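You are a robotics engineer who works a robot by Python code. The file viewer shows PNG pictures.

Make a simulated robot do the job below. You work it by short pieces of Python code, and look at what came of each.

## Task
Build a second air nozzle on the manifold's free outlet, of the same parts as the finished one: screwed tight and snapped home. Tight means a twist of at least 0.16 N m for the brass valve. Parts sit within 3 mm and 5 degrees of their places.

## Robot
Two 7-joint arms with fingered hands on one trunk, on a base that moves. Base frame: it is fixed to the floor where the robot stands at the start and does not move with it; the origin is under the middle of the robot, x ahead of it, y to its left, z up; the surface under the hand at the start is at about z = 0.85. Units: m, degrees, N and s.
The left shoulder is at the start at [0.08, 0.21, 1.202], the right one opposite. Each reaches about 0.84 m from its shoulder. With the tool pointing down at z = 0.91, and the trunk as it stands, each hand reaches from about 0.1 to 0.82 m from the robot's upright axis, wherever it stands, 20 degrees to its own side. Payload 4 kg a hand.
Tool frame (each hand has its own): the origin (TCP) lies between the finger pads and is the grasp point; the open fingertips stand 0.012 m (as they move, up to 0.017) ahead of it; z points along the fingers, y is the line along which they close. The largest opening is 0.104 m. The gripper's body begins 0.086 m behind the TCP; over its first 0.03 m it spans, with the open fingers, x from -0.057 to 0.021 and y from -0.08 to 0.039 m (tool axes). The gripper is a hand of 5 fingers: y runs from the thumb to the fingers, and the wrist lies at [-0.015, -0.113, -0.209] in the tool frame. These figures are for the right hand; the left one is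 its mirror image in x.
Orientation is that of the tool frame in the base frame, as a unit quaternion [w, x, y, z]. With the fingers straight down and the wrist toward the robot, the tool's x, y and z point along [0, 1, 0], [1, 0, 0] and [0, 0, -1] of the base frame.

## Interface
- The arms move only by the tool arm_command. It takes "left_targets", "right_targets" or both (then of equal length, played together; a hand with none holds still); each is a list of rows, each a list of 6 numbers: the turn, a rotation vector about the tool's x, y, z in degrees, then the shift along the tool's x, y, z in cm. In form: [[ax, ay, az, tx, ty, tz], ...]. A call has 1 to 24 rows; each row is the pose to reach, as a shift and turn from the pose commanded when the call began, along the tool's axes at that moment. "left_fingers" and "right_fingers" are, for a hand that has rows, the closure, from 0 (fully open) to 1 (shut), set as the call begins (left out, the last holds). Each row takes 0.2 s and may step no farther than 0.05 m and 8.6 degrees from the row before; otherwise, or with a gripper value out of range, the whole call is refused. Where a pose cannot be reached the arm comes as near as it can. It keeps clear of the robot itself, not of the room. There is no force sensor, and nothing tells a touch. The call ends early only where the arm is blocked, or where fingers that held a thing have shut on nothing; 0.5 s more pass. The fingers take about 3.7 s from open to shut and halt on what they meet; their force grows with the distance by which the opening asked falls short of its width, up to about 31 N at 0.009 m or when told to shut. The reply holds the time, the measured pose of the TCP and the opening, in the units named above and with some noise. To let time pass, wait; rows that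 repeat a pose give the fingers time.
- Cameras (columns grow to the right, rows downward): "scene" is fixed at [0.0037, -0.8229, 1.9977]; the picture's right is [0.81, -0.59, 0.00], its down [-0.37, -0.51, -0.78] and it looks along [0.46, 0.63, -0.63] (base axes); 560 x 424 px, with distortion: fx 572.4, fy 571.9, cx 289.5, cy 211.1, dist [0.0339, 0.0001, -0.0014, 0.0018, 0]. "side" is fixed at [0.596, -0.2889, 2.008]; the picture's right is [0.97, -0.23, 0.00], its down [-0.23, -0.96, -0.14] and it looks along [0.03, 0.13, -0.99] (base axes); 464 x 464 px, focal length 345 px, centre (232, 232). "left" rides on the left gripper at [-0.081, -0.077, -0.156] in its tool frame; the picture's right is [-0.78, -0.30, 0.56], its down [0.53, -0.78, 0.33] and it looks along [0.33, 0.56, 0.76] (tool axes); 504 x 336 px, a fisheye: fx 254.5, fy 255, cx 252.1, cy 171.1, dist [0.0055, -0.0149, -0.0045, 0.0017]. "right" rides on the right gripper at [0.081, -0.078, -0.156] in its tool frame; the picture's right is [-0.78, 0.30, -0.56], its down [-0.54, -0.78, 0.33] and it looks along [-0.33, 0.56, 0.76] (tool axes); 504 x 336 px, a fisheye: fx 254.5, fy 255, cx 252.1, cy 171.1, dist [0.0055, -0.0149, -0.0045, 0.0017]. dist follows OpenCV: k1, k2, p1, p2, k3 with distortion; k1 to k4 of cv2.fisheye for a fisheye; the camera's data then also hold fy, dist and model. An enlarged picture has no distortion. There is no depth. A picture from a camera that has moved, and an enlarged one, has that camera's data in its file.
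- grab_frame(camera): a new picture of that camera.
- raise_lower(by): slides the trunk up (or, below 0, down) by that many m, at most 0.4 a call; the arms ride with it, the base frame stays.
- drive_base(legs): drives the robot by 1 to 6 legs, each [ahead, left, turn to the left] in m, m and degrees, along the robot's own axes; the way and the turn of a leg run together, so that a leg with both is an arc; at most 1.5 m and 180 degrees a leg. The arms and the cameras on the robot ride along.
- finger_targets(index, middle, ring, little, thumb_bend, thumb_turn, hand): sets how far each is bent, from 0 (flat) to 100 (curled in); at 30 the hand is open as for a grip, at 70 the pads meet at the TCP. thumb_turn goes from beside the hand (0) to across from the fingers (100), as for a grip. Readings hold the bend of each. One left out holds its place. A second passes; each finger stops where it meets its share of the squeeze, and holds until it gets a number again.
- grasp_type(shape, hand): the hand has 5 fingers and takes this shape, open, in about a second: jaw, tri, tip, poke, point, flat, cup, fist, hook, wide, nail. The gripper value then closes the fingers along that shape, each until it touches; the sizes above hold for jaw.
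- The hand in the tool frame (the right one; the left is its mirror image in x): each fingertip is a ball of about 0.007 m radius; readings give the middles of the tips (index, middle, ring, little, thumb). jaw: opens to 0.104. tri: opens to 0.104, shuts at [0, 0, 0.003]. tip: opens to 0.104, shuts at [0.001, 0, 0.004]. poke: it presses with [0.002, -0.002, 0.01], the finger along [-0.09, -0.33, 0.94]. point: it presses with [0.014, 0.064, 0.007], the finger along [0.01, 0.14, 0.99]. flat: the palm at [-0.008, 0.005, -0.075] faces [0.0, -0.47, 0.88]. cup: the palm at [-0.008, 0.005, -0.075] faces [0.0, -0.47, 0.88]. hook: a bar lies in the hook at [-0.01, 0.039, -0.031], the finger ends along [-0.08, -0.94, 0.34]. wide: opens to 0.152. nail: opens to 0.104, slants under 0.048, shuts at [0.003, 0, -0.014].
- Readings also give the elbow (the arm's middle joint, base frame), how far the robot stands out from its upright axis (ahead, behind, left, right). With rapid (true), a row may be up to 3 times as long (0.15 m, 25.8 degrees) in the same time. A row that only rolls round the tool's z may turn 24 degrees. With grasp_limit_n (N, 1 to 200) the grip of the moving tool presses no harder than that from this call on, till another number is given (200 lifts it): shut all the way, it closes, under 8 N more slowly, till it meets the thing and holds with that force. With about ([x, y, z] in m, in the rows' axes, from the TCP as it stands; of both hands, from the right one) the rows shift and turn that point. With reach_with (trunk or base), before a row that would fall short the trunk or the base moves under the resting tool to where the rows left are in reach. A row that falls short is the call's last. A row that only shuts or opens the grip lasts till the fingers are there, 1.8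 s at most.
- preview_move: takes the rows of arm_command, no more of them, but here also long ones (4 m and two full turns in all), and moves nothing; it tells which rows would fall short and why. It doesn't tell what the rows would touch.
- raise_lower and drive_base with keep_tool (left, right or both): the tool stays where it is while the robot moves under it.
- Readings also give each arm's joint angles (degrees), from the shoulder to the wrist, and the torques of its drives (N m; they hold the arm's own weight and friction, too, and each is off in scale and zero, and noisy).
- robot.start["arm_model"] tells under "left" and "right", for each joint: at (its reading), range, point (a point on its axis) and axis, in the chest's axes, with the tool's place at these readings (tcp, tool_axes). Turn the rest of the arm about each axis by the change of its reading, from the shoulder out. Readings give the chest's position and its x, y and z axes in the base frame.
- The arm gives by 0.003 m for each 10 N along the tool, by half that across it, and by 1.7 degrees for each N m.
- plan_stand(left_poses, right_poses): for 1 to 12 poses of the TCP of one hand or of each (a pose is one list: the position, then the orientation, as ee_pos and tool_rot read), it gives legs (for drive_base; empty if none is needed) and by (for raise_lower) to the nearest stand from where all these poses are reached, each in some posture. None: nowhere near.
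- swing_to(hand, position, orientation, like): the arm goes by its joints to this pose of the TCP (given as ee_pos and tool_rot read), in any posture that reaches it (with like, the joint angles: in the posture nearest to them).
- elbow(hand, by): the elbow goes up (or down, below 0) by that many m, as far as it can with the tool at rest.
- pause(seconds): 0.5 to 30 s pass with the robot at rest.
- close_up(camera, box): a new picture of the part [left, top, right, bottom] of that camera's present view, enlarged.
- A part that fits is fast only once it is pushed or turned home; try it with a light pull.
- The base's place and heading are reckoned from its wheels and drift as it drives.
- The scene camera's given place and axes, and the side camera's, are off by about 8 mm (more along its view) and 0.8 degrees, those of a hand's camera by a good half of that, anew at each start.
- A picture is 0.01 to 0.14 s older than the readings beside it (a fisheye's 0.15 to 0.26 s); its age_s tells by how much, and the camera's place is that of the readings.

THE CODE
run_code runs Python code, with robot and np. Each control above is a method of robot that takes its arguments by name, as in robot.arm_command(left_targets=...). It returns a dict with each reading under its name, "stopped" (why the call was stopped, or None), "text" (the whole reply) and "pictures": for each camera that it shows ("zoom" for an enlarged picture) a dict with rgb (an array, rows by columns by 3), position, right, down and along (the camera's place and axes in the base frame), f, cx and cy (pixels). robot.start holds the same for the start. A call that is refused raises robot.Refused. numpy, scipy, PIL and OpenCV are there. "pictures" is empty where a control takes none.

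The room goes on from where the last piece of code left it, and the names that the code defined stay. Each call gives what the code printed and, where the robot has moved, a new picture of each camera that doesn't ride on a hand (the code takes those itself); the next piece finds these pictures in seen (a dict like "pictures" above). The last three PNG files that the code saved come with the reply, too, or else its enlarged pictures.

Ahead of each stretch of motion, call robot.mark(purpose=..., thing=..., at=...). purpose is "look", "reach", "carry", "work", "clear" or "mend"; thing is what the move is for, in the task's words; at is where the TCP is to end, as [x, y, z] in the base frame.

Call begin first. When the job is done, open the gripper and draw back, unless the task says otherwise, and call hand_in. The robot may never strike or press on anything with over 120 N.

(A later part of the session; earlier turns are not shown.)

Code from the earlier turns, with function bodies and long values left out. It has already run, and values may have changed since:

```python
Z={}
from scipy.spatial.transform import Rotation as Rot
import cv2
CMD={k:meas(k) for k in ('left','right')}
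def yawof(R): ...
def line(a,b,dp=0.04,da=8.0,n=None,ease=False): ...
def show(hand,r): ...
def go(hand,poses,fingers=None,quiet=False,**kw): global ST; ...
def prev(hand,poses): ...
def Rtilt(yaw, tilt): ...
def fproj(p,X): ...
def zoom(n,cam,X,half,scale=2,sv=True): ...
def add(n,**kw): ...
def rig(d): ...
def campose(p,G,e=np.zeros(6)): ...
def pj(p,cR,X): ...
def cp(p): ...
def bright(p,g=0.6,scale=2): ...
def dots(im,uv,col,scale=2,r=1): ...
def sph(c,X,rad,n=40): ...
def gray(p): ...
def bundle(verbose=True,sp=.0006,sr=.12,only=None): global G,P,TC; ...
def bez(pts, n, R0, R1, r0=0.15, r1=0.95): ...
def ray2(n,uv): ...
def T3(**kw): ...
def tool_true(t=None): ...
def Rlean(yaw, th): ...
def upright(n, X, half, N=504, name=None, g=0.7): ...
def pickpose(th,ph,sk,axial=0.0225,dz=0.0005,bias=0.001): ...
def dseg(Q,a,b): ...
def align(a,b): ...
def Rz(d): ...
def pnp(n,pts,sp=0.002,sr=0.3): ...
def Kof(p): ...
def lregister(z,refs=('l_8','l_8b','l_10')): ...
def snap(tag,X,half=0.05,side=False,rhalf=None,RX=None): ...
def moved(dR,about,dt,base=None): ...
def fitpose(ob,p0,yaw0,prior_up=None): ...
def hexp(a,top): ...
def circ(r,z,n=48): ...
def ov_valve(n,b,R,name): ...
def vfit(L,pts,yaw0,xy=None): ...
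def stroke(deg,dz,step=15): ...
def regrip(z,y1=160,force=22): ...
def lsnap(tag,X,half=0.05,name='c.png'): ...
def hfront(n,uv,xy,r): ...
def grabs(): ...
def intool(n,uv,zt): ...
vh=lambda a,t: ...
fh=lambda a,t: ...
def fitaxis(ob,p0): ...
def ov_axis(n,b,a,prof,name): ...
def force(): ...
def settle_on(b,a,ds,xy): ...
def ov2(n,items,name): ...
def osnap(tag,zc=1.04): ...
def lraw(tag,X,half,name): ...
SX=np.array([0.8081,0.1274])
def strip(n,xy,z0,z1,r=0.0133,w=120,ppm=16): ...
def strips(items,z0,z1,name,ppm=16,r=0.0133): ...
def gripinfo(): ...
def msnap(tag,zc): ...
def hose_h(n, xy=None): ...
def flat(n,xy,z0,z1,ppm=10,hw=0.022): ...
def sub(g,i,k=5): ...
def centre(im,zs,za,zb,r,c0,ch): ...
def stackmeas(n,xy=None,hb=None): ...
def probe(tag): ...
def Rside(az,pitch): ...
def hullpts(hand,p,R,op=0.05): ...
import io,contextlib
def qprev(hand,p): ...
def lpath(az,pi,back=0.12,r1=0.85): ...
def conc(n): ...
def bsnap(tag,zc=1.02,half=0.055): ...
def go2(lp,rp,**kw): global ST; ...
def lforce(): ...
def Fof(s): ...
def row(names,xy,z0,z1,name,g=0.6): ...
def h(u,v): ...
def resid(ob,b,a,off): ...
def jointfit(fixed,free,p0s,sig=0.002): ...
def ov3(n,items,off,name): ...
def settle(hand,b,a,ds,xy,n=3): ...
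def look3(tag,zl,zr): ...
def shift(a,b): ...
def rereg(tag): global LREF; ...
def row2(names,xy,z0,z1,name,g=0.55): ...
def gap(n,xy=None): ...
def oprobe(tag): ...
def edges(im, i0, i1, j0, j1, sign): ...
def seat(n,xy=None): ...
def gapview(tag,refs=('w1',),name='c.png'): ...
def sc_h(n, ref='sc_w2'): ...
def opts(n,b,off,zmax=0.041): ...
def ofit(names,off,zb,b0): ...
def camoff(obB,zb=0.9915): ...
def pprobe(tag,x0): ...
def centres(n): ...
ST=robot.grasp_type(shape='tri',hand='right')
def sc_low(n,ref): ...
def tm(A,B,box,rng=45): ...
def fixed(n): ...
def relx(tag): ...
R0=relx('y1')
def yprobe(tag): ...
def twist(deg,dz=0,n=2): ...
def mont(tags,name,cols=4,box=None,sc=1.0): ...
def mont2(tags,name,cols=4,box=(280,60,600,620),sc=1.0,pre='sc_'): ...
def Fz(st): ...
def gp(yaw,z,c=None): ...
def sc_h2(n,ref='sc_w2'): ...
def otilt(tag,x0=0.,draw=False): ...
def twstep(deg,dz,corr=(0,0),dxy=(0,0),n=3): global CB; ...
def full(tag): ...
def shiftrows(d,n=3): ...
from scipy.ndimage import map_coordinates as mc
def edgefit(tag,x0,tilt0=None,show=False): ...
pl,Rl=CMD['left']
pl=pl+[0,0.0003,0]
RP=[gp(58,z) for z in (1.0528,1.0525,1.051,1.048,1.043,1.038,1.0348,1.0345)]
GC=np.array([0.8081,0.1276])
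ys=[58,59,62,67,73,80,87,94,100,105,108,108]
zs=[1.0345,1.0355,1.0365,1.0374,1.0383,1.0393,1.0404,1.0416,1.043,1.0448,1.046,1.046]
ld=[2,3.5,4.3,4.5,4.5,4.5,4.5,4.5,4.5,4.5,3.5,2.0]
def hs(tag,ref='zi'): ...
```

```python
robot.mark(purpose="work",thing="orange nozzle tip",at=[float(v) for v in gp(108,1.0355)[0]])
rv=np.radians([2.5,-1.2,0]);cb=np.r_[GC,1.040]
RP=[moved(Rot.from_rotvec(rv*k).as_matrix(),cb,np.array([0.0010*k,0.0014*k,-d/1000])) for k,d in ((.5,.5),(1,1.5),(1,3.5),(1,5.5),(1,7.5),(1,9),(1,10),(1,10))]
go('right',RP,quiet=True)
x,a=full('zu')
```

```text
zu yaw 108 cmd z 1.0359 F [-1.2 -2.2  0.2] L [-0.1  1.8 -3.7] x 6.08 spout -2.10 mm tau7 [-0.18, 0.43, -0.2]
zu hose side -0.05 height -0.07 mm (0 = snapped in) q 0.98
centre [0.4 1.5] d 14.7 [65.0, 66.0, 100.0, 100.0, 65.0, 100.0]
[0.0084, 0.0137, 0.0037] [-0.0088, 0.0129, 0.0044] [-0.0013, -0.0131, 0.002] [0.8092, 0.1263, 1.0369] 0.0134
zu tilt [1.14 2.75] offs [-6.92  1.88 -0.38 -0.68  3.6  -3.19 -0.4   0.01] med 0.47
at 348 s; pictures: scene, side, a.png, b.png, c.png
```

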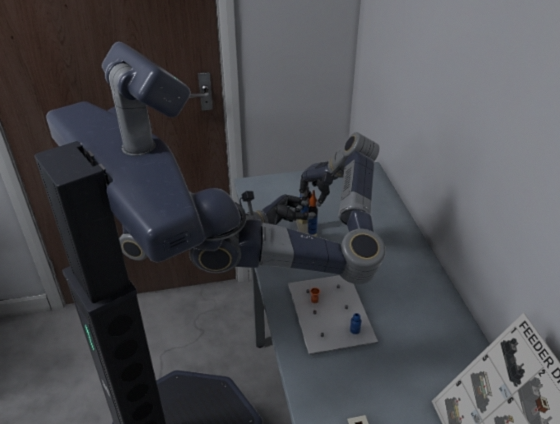

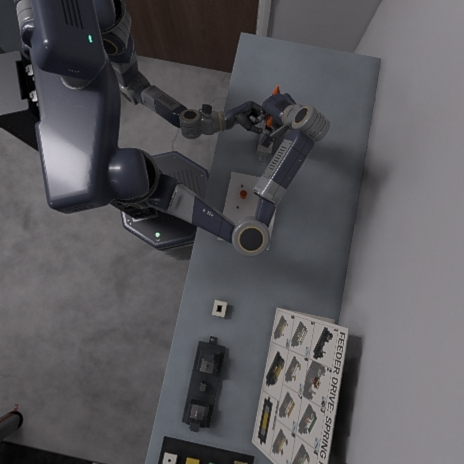

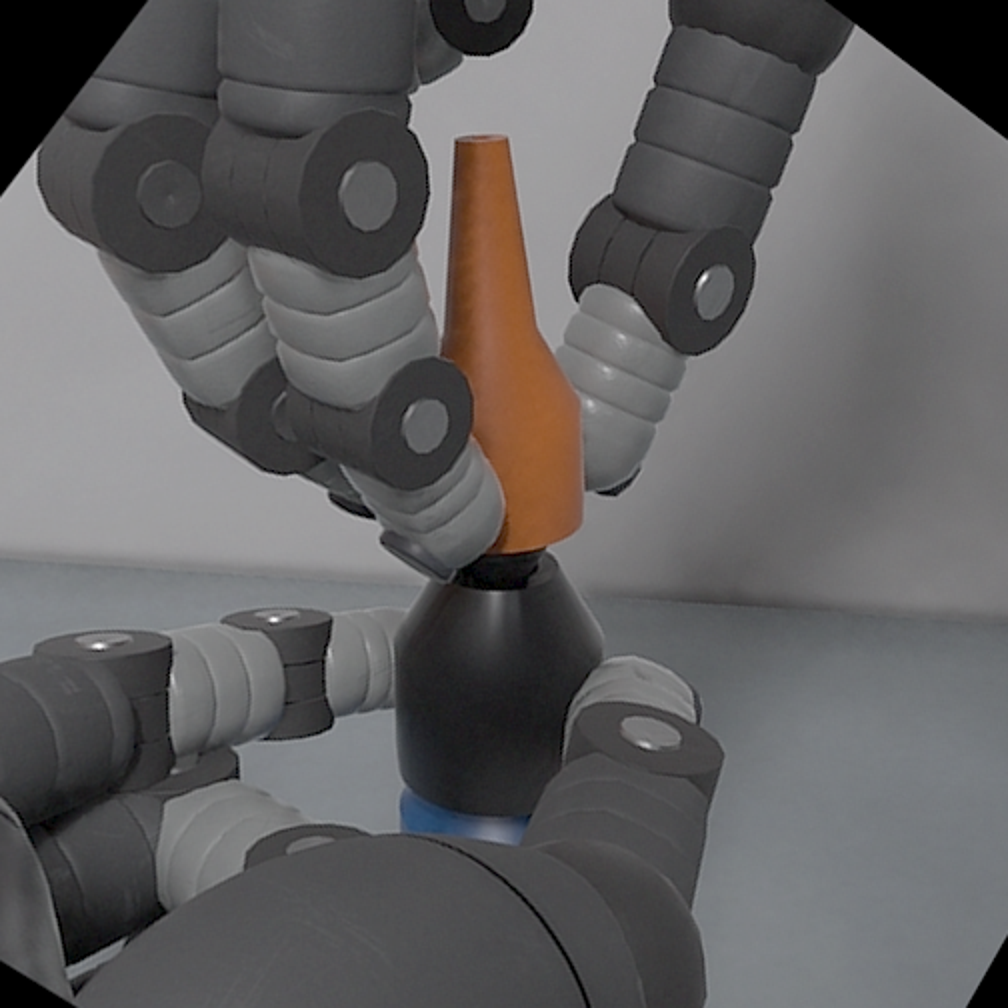

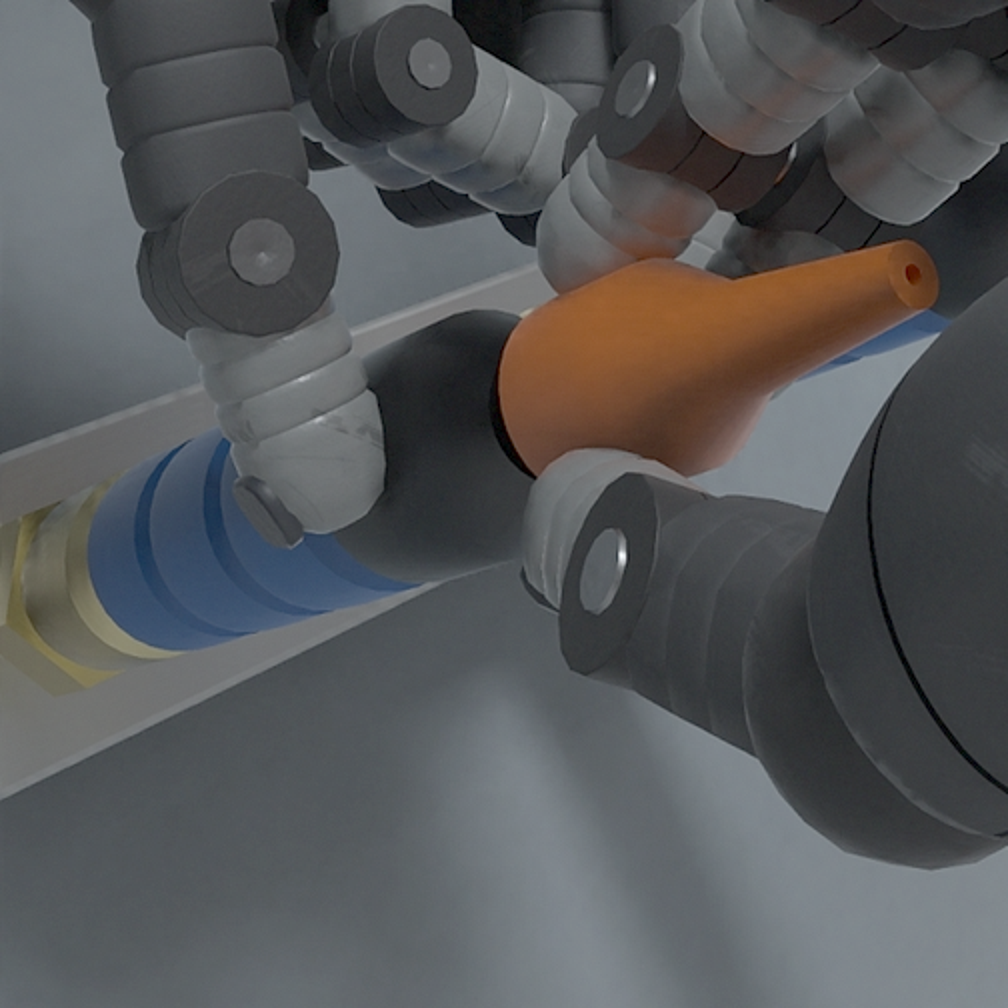

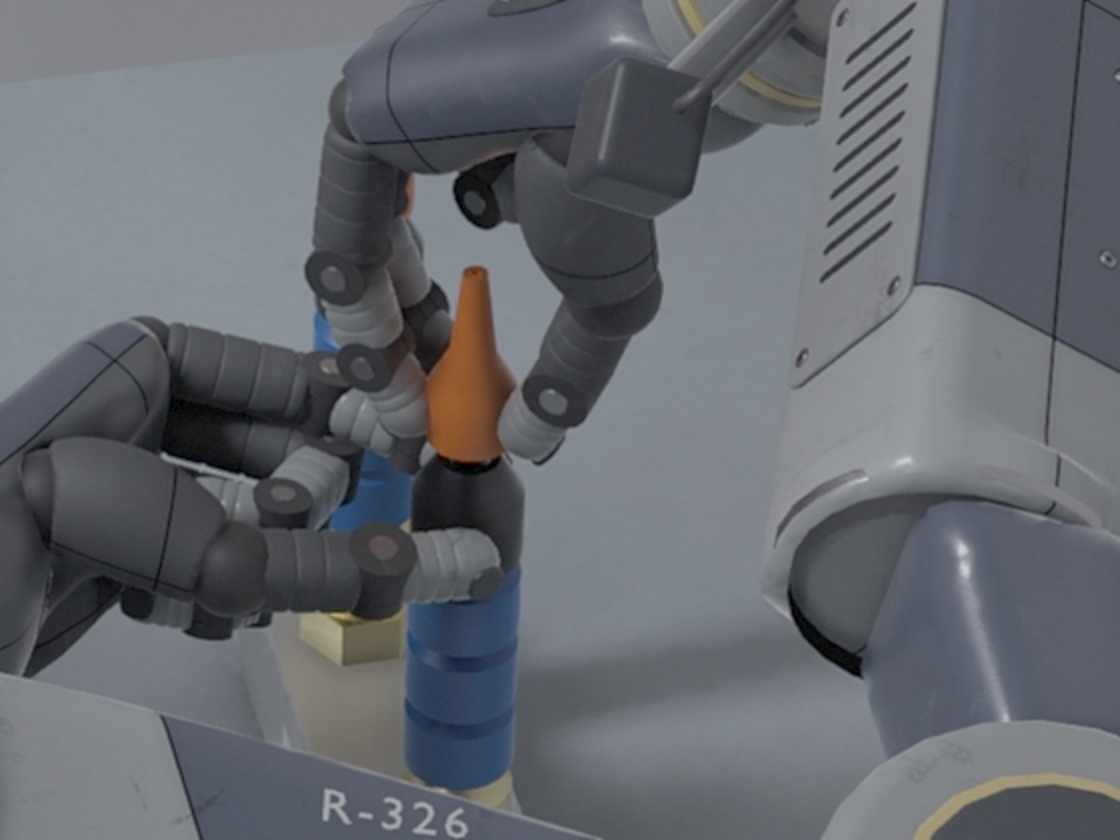

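```python
CB=np.array([0.8091,0.1290,1.0275])
robot.mark(purpose="work",thing="orange nozzle tip",at=[float(v) for v in gp(50,1.031)[0]])
go('right',twstep(-24,-1.2,(-3.5,-2.3),(-0.8,-0.5),n=6),quiet=True)
x,a=full('zv')
```

```text
zv yaw 84 cmd z 1.0347 F [-1.8 -1.7 -0.7] L [-0.4  2.3 -3.7] x 3.40 spout -0.46 mm tau7 [-0.09, 0.43, -0.16]
zv hose side -0.05 height -0.10 mm (0 = snapped in) q 0.98
centre [-0.  1.] d 14.8 [65.0, 66.0, 100.0, 100.0, 65.0, 100.0]
[0.008, 0.0134, 0.0045] [-0.0088, 0.0129, 0.0044] [-0.0009, -0.0137, 0.002] [0.807, 0.1272, 1.0364] 0.0129
zv tilt [-2.69  0.52] offs [ 1.75  0.11 -0.93  0.14  3.18 -2.94 -0.13 -0.  ] med 0.38
at 350 s; pictures: scene, side, a.png, b.png, c.png
```

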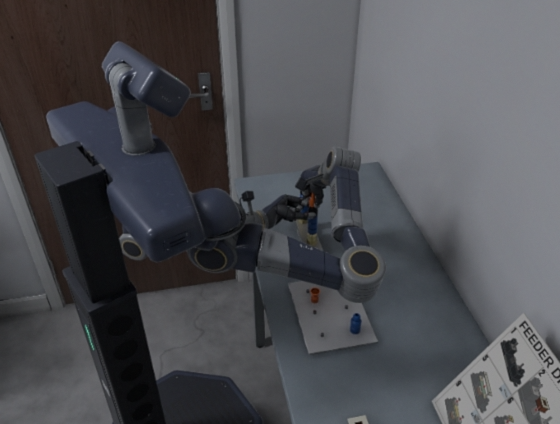

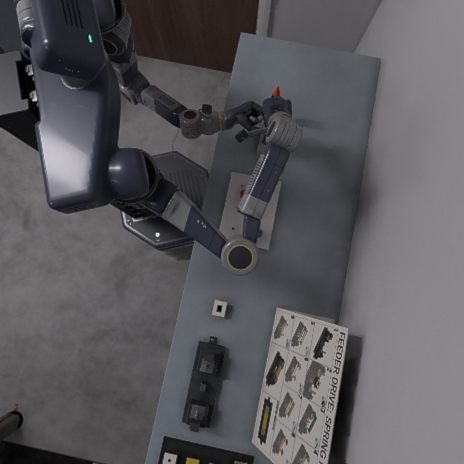

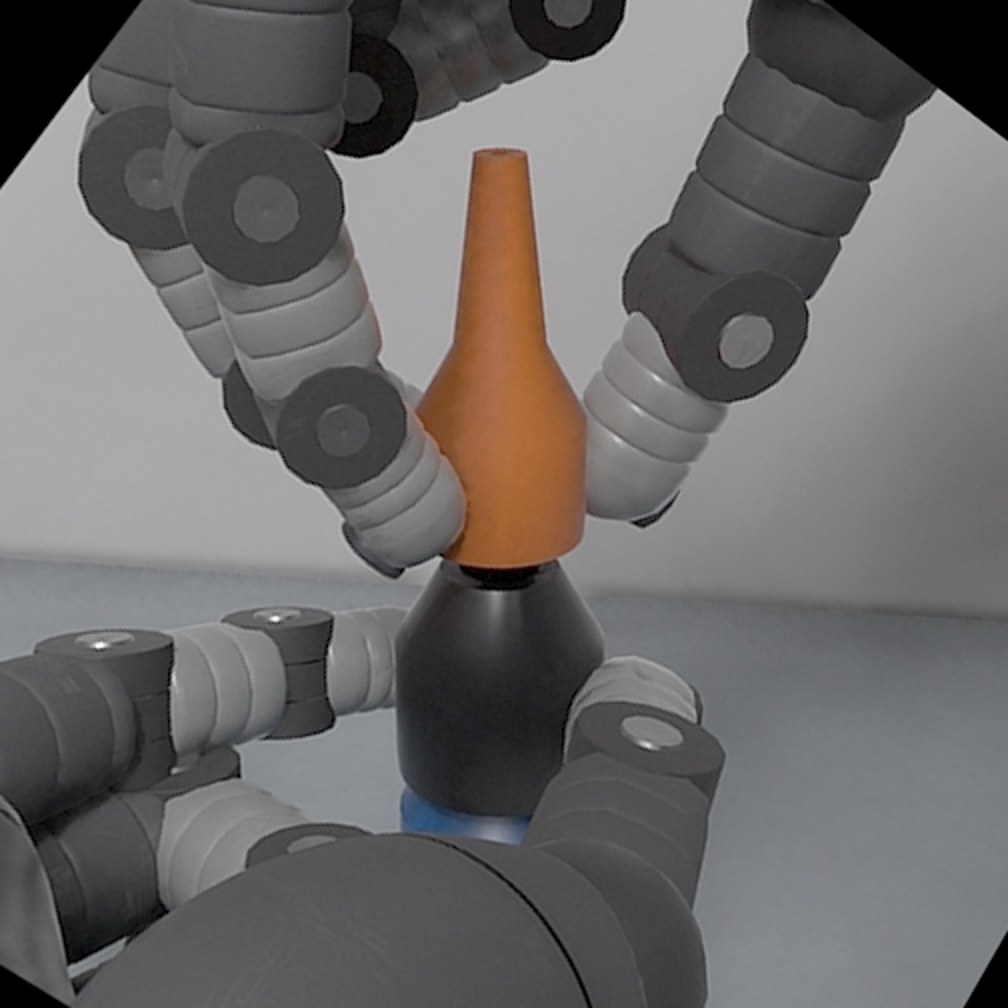

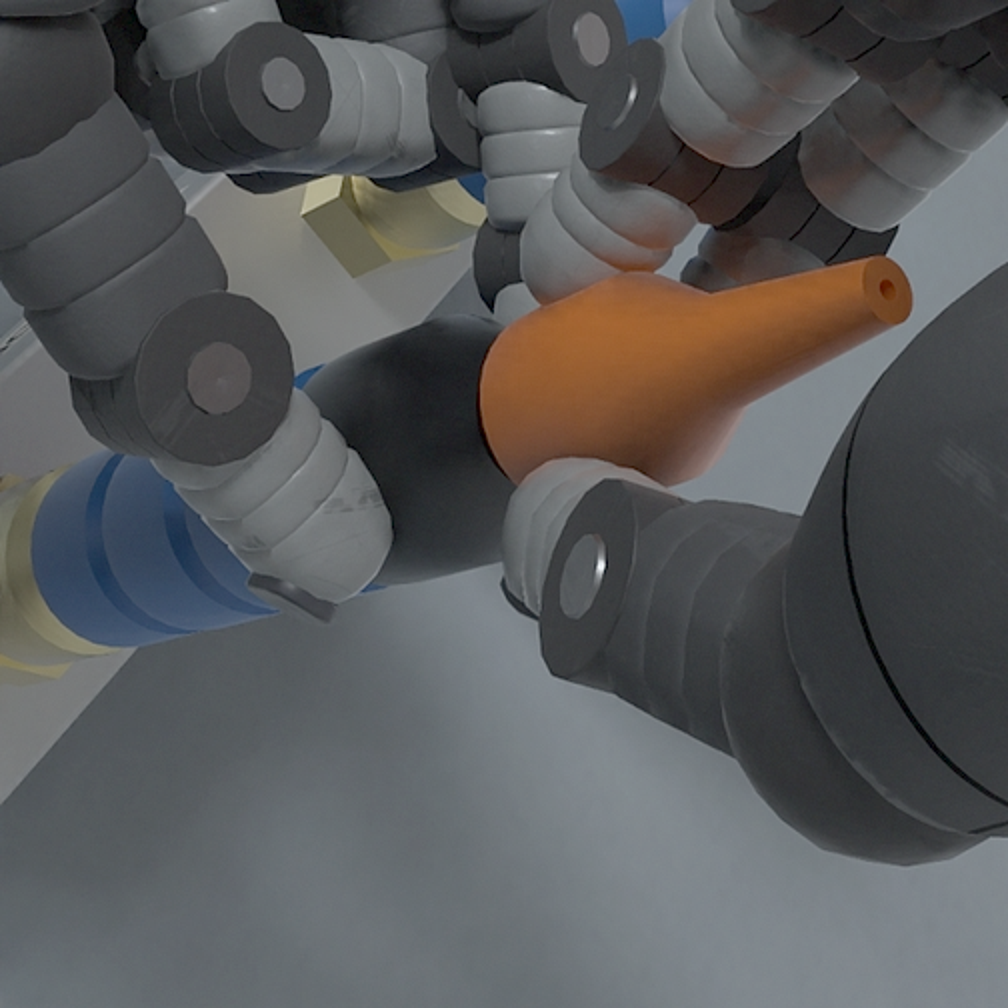

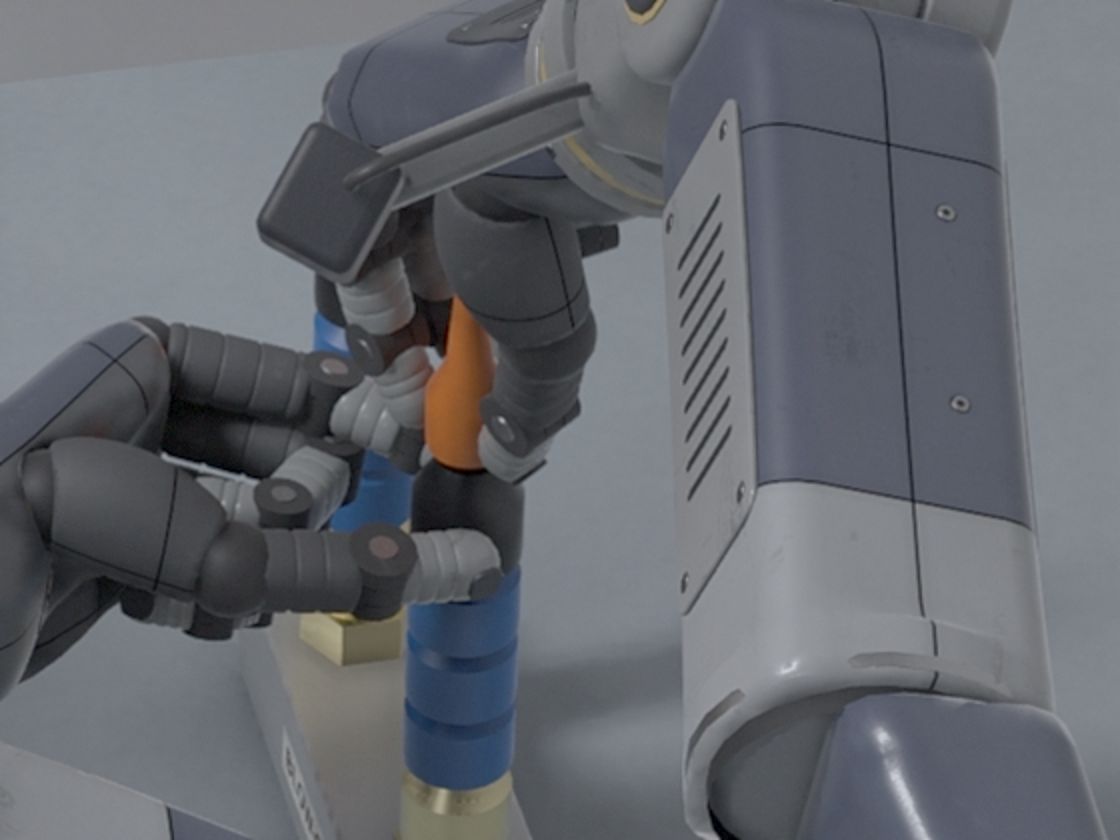

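```python
def corr_of(a,g=0.8):
    if a is None: return (0,0)
    t=np.degrees(a[:2]);return tuple(-g*t) if np.linalg.norm(t)<6 else (0,0)
for tag in ('A1','A2','A3'):
    go('right',twstep(-12,-1.1,corr_of(a),(0,-0.1)),quiet=True)
    x,a=full(tag)
    if x<1.0: break
```

```text
A1 yaw 72 cmd z 1.0336 F [-1.3 -0.7 -3.8] L [ 0.5  1.4 -4. ] x 2.94 spout -0.72 mm tau7 [-0.26, 0.35, -0.08]
A1 hose side -0.08 height 0.01 mm (0 = snapped in) q 0.98
centre [-0.3  1.1] d 14.8 [65.0, 66.0, 100.0, 100.0, 65.0, 100.0]
[0.008, 0.0134, 0.0045] [-0.0092, 0.013, 0.0036] [-0.0009, -0.0137, 0.002] [0.8071, 0.1269, 1.0355] 0.0129
A1 tilt [-1.41  0.46] offs [ 1.26  0.4  -0.82  0.61  3.55 -2.54 -0.14 -0.  ] med 0.31
A2 yaw 60 cmd z 1.0325 F [-0.4 -1.3 -4. ] L [ 0.   2.1 -4. ] x 2.51 spout -0.69 mm tau7 [-0.35, 0.36, -0.14]
A2 hose side -0.08 height -0.07 mm (0 = snapped in) q 0.98
centre [-0.3  1.2] d 14.8 [65.0, 66.0, 100.0, 100.0, 65.0, 100.0]
[0.008, 0.0134, 0.0045] [-0.0092, 0.013, 0.0036] [-0.0003, -0.0136, 0.0026] [0.8078, 0.1274, 1.0347] 0.0124
A2 tilt [-0.27  0.69] offs [-0.28  0.42 -0.22  0.46  0.76  0.11 -0.04 -0.04] med 0.87
A3 yaw 48 cmd z 1.0314 F [ 0.4 -0.3 -4.7] L [-0.4  1.9 -4. ] x 0.99 spout 0.37 mm tau7 [-0.46, 0.41, -0.07]
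A3 hose side -0.07 height -0.11 mm (0 = snapped in) q 0.98
centre [-0.3  0.5] d 15.4 [65.0, 66.0, 100.0, 100.0, 65.0, 100.0]
[0.008, 0.0134, 0.0045] [-0.0092, 0.013, 0.0036] [0.0, -0.0149, 0.0026] [0.8062, 0.1269, 1.0339] 0.0119
A3 tilt [-0.96 -1.47] offs [ 1.37  0.58 -0.78  1.94  2.56 -1.43 -0.13 -0.06] med 0.29
at 353 s; pictures: scene, side, a.png, b.png, c.png
```

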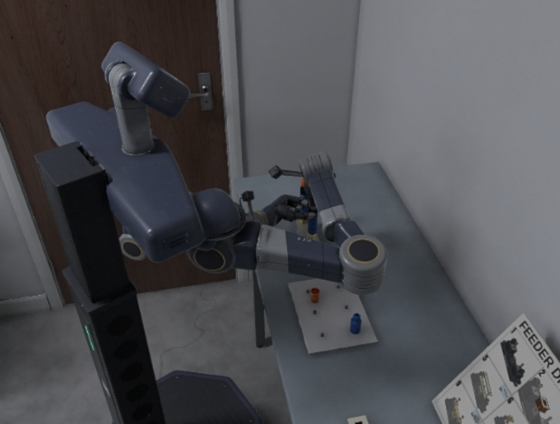

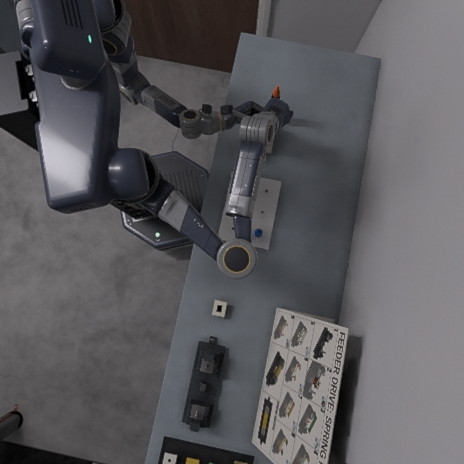

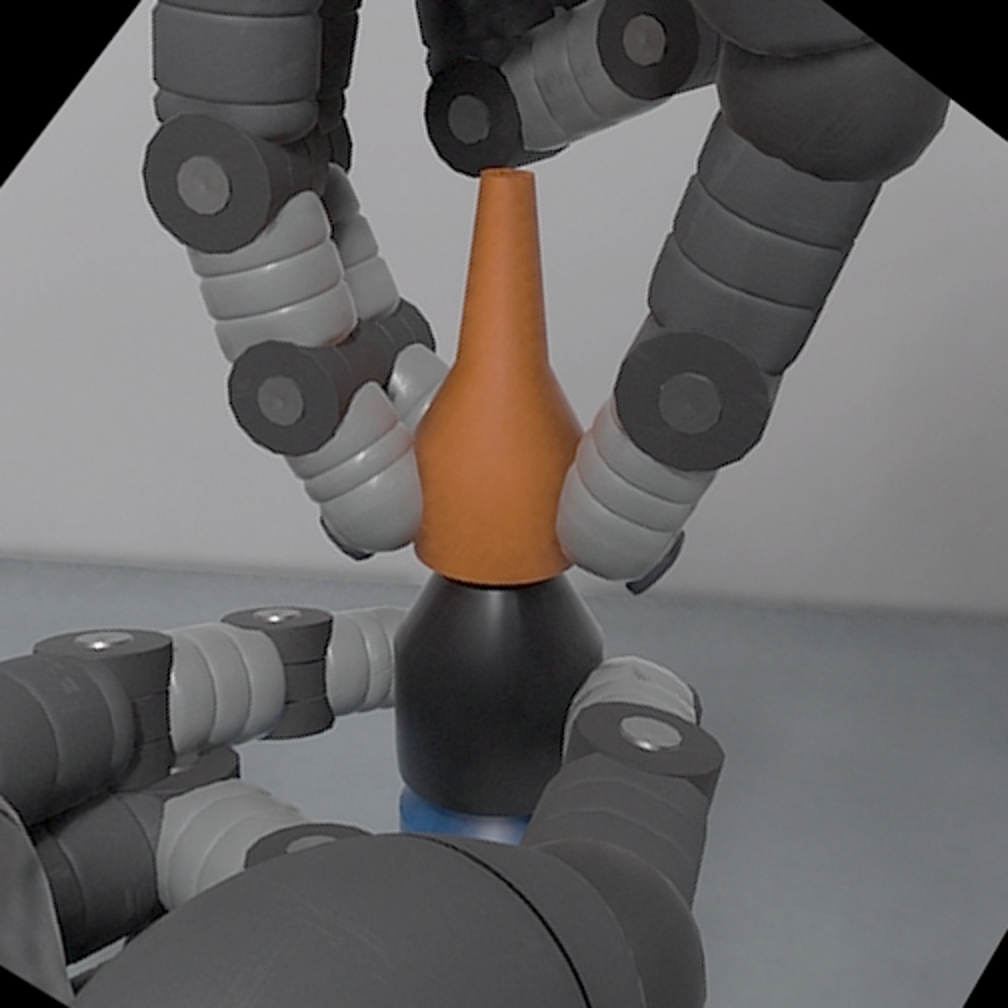

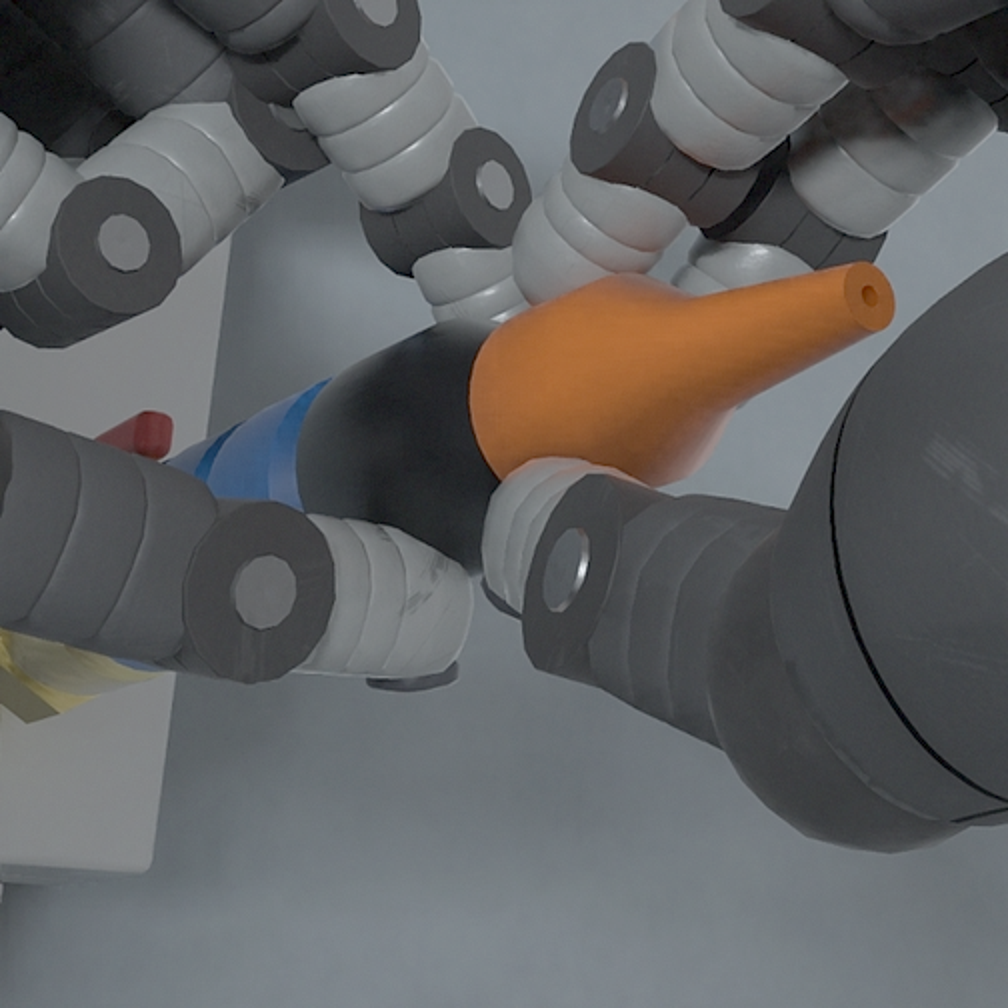

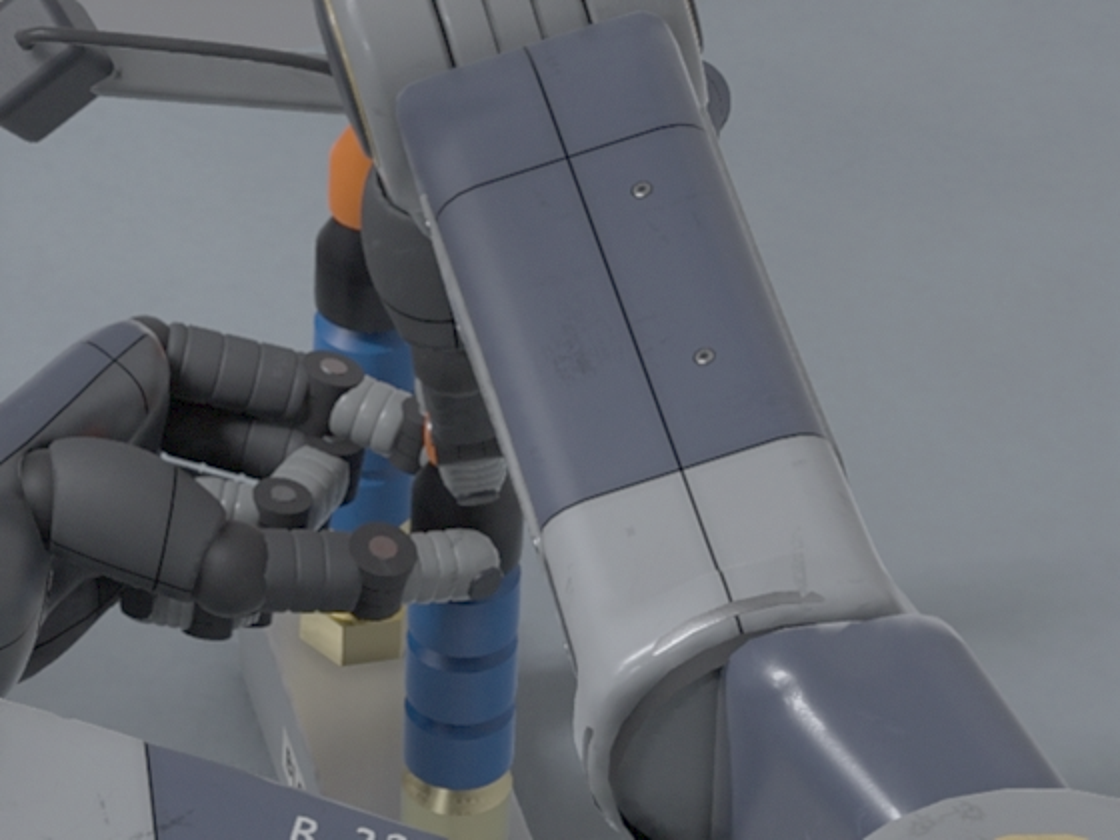

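```python
go('right',twstep(5,0.3,corr_of(a),(-0.3,0)),quiet=True)
x,a=full('A4')
for tag in ('A5','A6','A7'):
    if x<0.3: break
    go('right',twstep(0,-1.0,corr_of(a,0.6)),quiet=True)
    x,a=full(tag)
```

```text
A4 yaw 53 cmd z 1.0317 F [-2.2 -2.  -3.3] L [ 0.8  1.9 -3.9] x 0.92 spout 0.17 mm tau7 [-0.02, 0.18, -0.19]
A4 hose side -0.09 height -0.06 mm (0 = snapped in) q 0.98
centre [1.2 0.4] d 14.7 [65.0, 66.0, 100.0, 100.0, 65.0, 100.0]
[0.008, 0.0134, 0.0045] [-0.0077, 0.012, 0.0051] [0.0009, -0.0143, 0.0026] [0.8063, 0.1266, 1.0339] 0.0122
A4 tilt [-1.06 -1.31] offs [ 0.9   0.59 -0.65  0.9   2.75 -2.68 -0.13 -0.06] med 0.32
A5 yaw 53 cmd z 1.0308 F [-1.5 -1.1 -4.2] L [-0.4  2.2 -4.1] x 0.72 spout -0.45 mm tau7 [-0.1, 0.29, -0.14]
A5 hose side -0.11 height -0.06 mm (0 = snapped in) q 0.98
centre [0.1 0.7] d 15.0 [65.0, 66.0, 100.0, 100.0, 65.0, 100.0]
[0.008, 0.0134, 0.0045] [-0.0089, 0.0126, 0.0037] [0.0, -0.0143, 0.0025] [0.8058, 0.1271, 1.0337] 0.0121
A5 tilt [-1.41 -0.2 ] offs [ 1.    0.53 -0.59 -0.76  3.27 -0.41 -0.15 -0.1 ] med 0.29
A6 yaw 53 cmd z 1.0298 F [-2.1 -1.9 -5.8] L [ 0.9  1.8 -4.1] x 0.53 spout -1.33 mm tau7 [-0.07, -0.19, -0.12]
A6 hose side -0.08 height -0.05 mm (0 = snapped in) q 0.98
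centre [0.1 0.7] d 15.0 [65.0, 66.0, 100.0, 100.0, 65.0, 100.0]
[0.008, 0.0134, 0.0045] [-0.0089, 0.0126, 0.0037] [0.0, -0.0143, 0.0025] [0.8074, 0.1272, 1.0328] 0.0121
A6 tilt [-0.99  1.02] offs [ 0.77  0.43 -0.54  0.4   1.76 -0.54 -0.15 -0.09] med 0.29
A7 yaw 53 cmd z 1.0288 F [-0.6 -1.6 -6.4] L [-0.6  2.4 -3.9] x 0.42 spout -1.42 mm tau7 [-0.3, -0.01, -0.21]
A7 hose side -0.08 height -0.06 mm (0 = snapped in) q 0.98
centre [-0.4  0.8] d 15.1 [65.0, 65.0, 100.0, 100.0, 65.0, 100.0]
[0.008, 0.0134, 0.0045] [-0.0088, 0.0134, 0.0042] [0.0, -0.0143, 0.0025] [0.8066, 0.1278, 1.0331] 0.0124
A7 tilt [2.93 0.06] offs [ 0.79  0.38 -1.1   0.99  3.34 -2.49 -0.12 -0.04] med 0.33
at 357 s; pictures: scene, side, a.png, b.png, c.png
```

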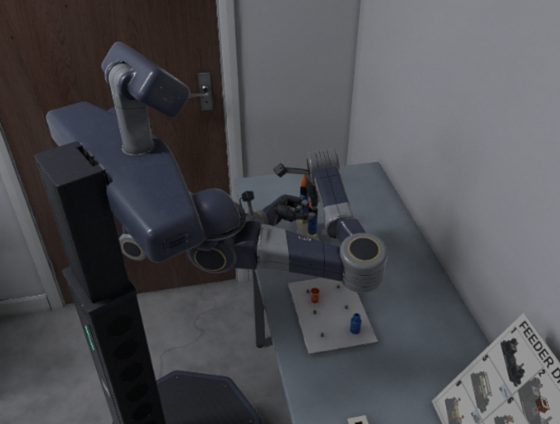

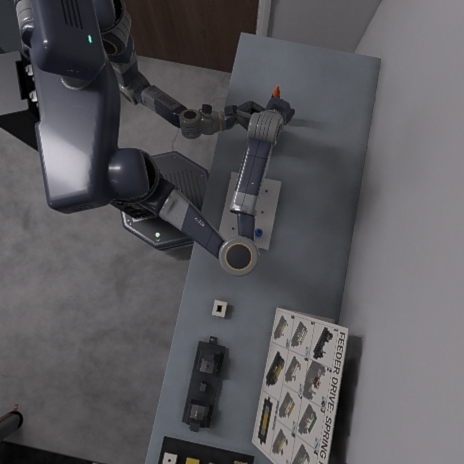

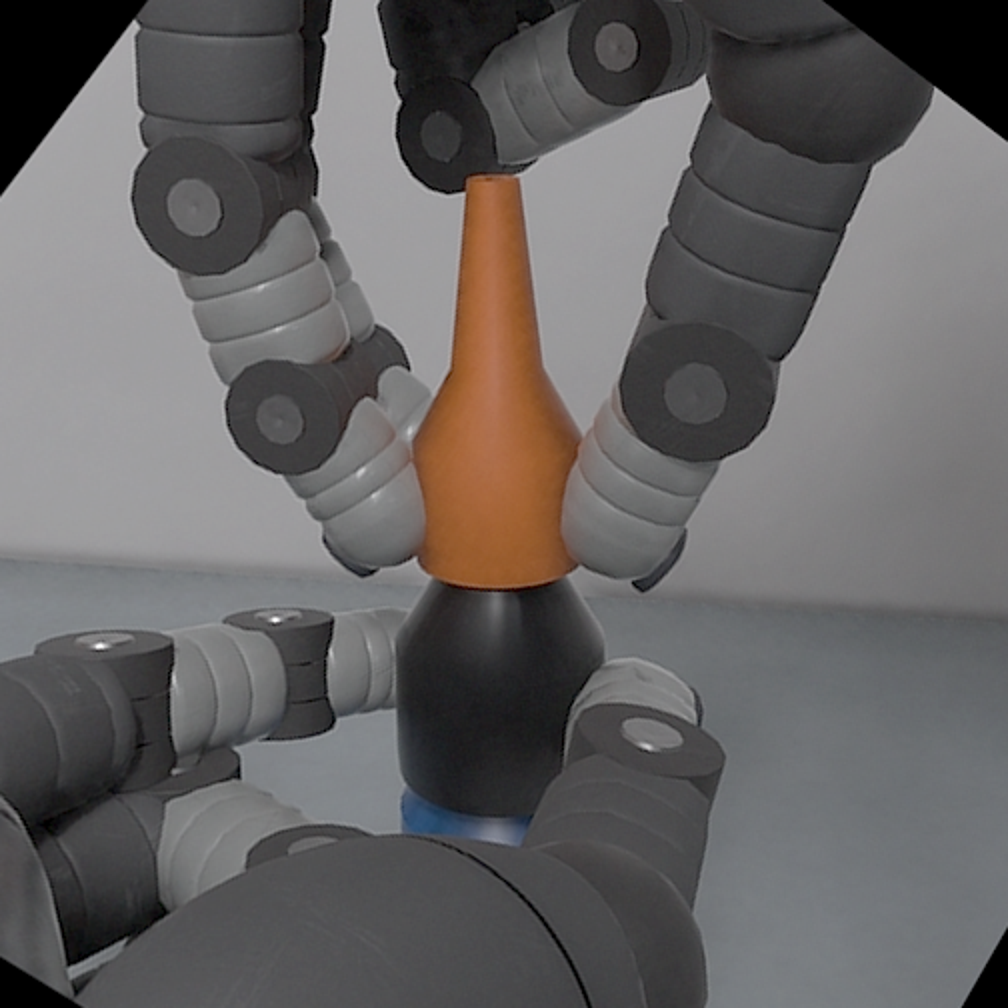

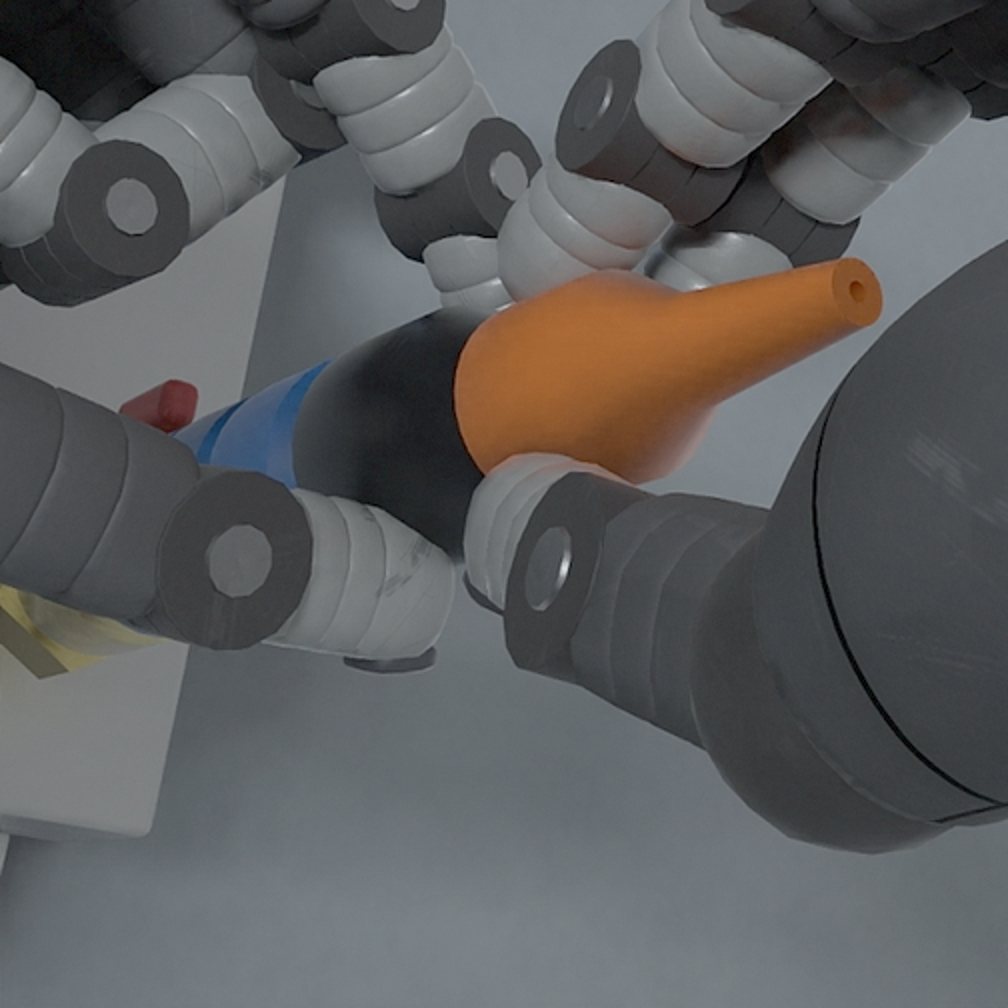

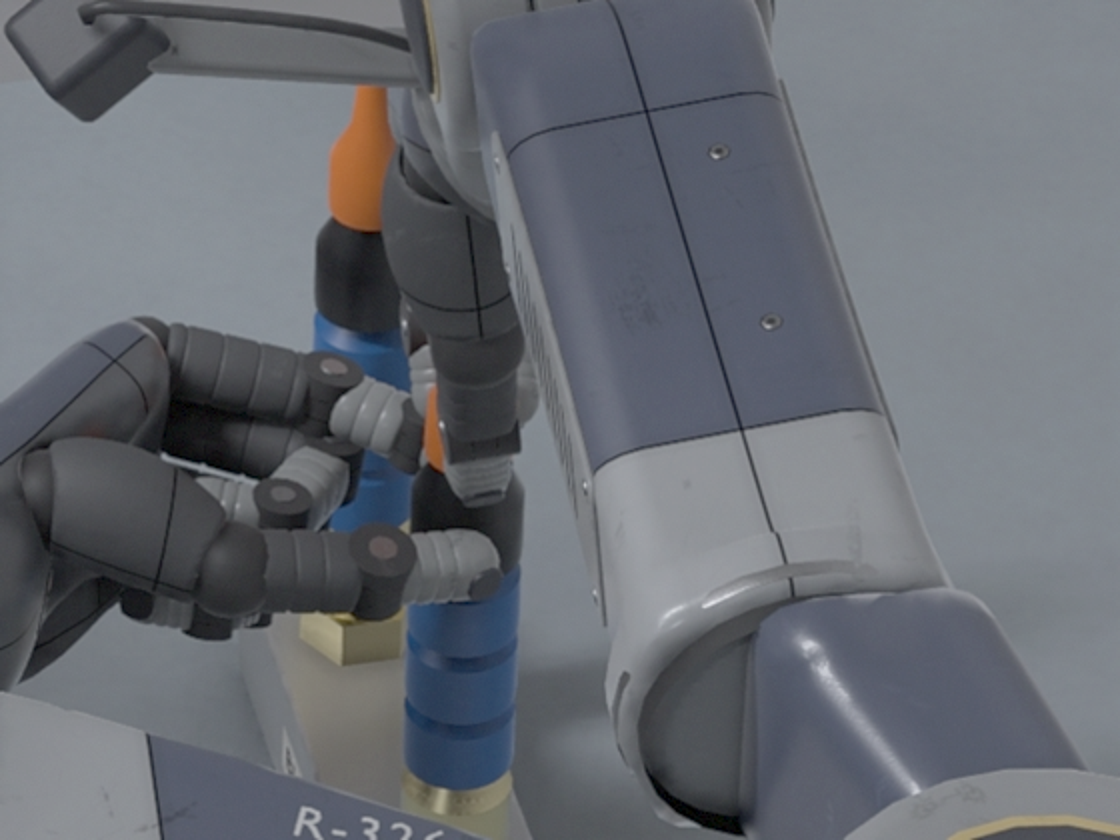

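```python
def rx(tag):
    p=Z['r_'+tag];c,R=cp(p);I=cv2.GaussianBlur(np.asarray(p['rgb']).astype('float32'),(0,0),0.8);az=np.arctan2(c[1]-SX[1],c[0]-SX[0]);out=[]
    for r,z0,z1,im,sg in ((0.0133,0.985,0.998,I[...,2]-I[...,0],-1),(0.0104,1.012,1.03,I[...,0]-I[...,2],1)):
        zs=np.arange(z0,z1,5e-5);e=[]
        for da in np.radians([-12,-6,0,6,12]):
            X=np.c_[np.full(len(zs),SX[0]+r*np.cos(az+da)),np.full(len(zs),SX[1]+r*np.sin(az+da)),zs];q=(X-c)@R
            v=mc(im,[p['f']*q[:,1]/q[:,2]+p['cy'],p['f']*q[:,0]/q[:,2]+p['cx']],order=3,prefilter=False);e.append(zs[(sg*np.gradient(v)).argmax()])
        out.append(np.median(e))
    return round((out[1]-out[0]-0.0298)*1000,2)
print([(t,rx(t)) for t in ('y1','zh','zi','zk','zn','zq','zs','A3','A4','A5','A6','A7')])
def brief(tag):
    with contextlib.redirect_stdout(io.StringIO()):
        F=force();L=lforce();look3(tag,1.028,1.02)
        try: r=relx(tag);x=-1.1+(r[0]-R0[0])/3.55
        except Exception: x=np.nan
        try: a=otilt(tag,0.5)
        except Exception: a=None
    try: hs(tag)
    except Exception: pass
    print(tag,'yaw %.0f z %.4f'%(yawof(CMD['right'][1]),CMD['right'][0][2]),'F',F.round(1),'L',L.round(1),'x left %.2f right %.2f'%(x,rx(tag)),'tilt',None if a is None else np.degrees(a[:2]).round(1),ST['right_bend'],ST['right_joint torques'][-1])
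    return rx(tag),a
robot.mark(purpose="work",thing="orange nozzle tip",at=[float(v) for v in gp(0,1.030)[0]])
go('right',twstep(-14,1.5,corr_of(a,0.6),(0,0)),quiet=True)
x,a=brief('B1')
go('right',twstep(-12,-0.3,corr_of(a,0.6),(0,0)),quiet=True)
x,a=brief('B2')
```

```text
[('y1', np.float64(-0.75)), ('zh', np.float64(-2.65)), ('zi', np.float64(-6.75)), ('zk', np.float64(-1.15)), ('zn', np.float64(-1.85)), ('zq', np.float64(-1.35)), ('zs', np.float64(-1.7)), ('A3', np.float64(2.75)), ('A4', np.float64(0.65)), ('A5', np.float64(-1.4)), ('A6', np.float64(-2.5)), ('A7', np.float64(-1.85))]
B1 hose side -0.04 height 0.02 mm (0 = snapped in) q 0.98
B1 yaw 39 z 1.0302 F [ 1.9 -1.3 -5.5] L [-0.9  2.4 -3.6] x left 0.05 right -0.10 tilt [ 2.6 -0.5] [66.0, 65.0, 100.0, 100.0, 65.0, 100.0] -0.14
B2 yaw 27 z 1.0299 F [ 1.4 -1.8 -3. ] L [ 0.8  1.9 -3.8] x left -0.97 right -1.50 tilt [-0.   0.6] [66.0, 65.0, 100.0, 100.0, 64.0, 100.0] -0.04
at 359 s; pictures: scene, side, a.png, b.png, c.png
```

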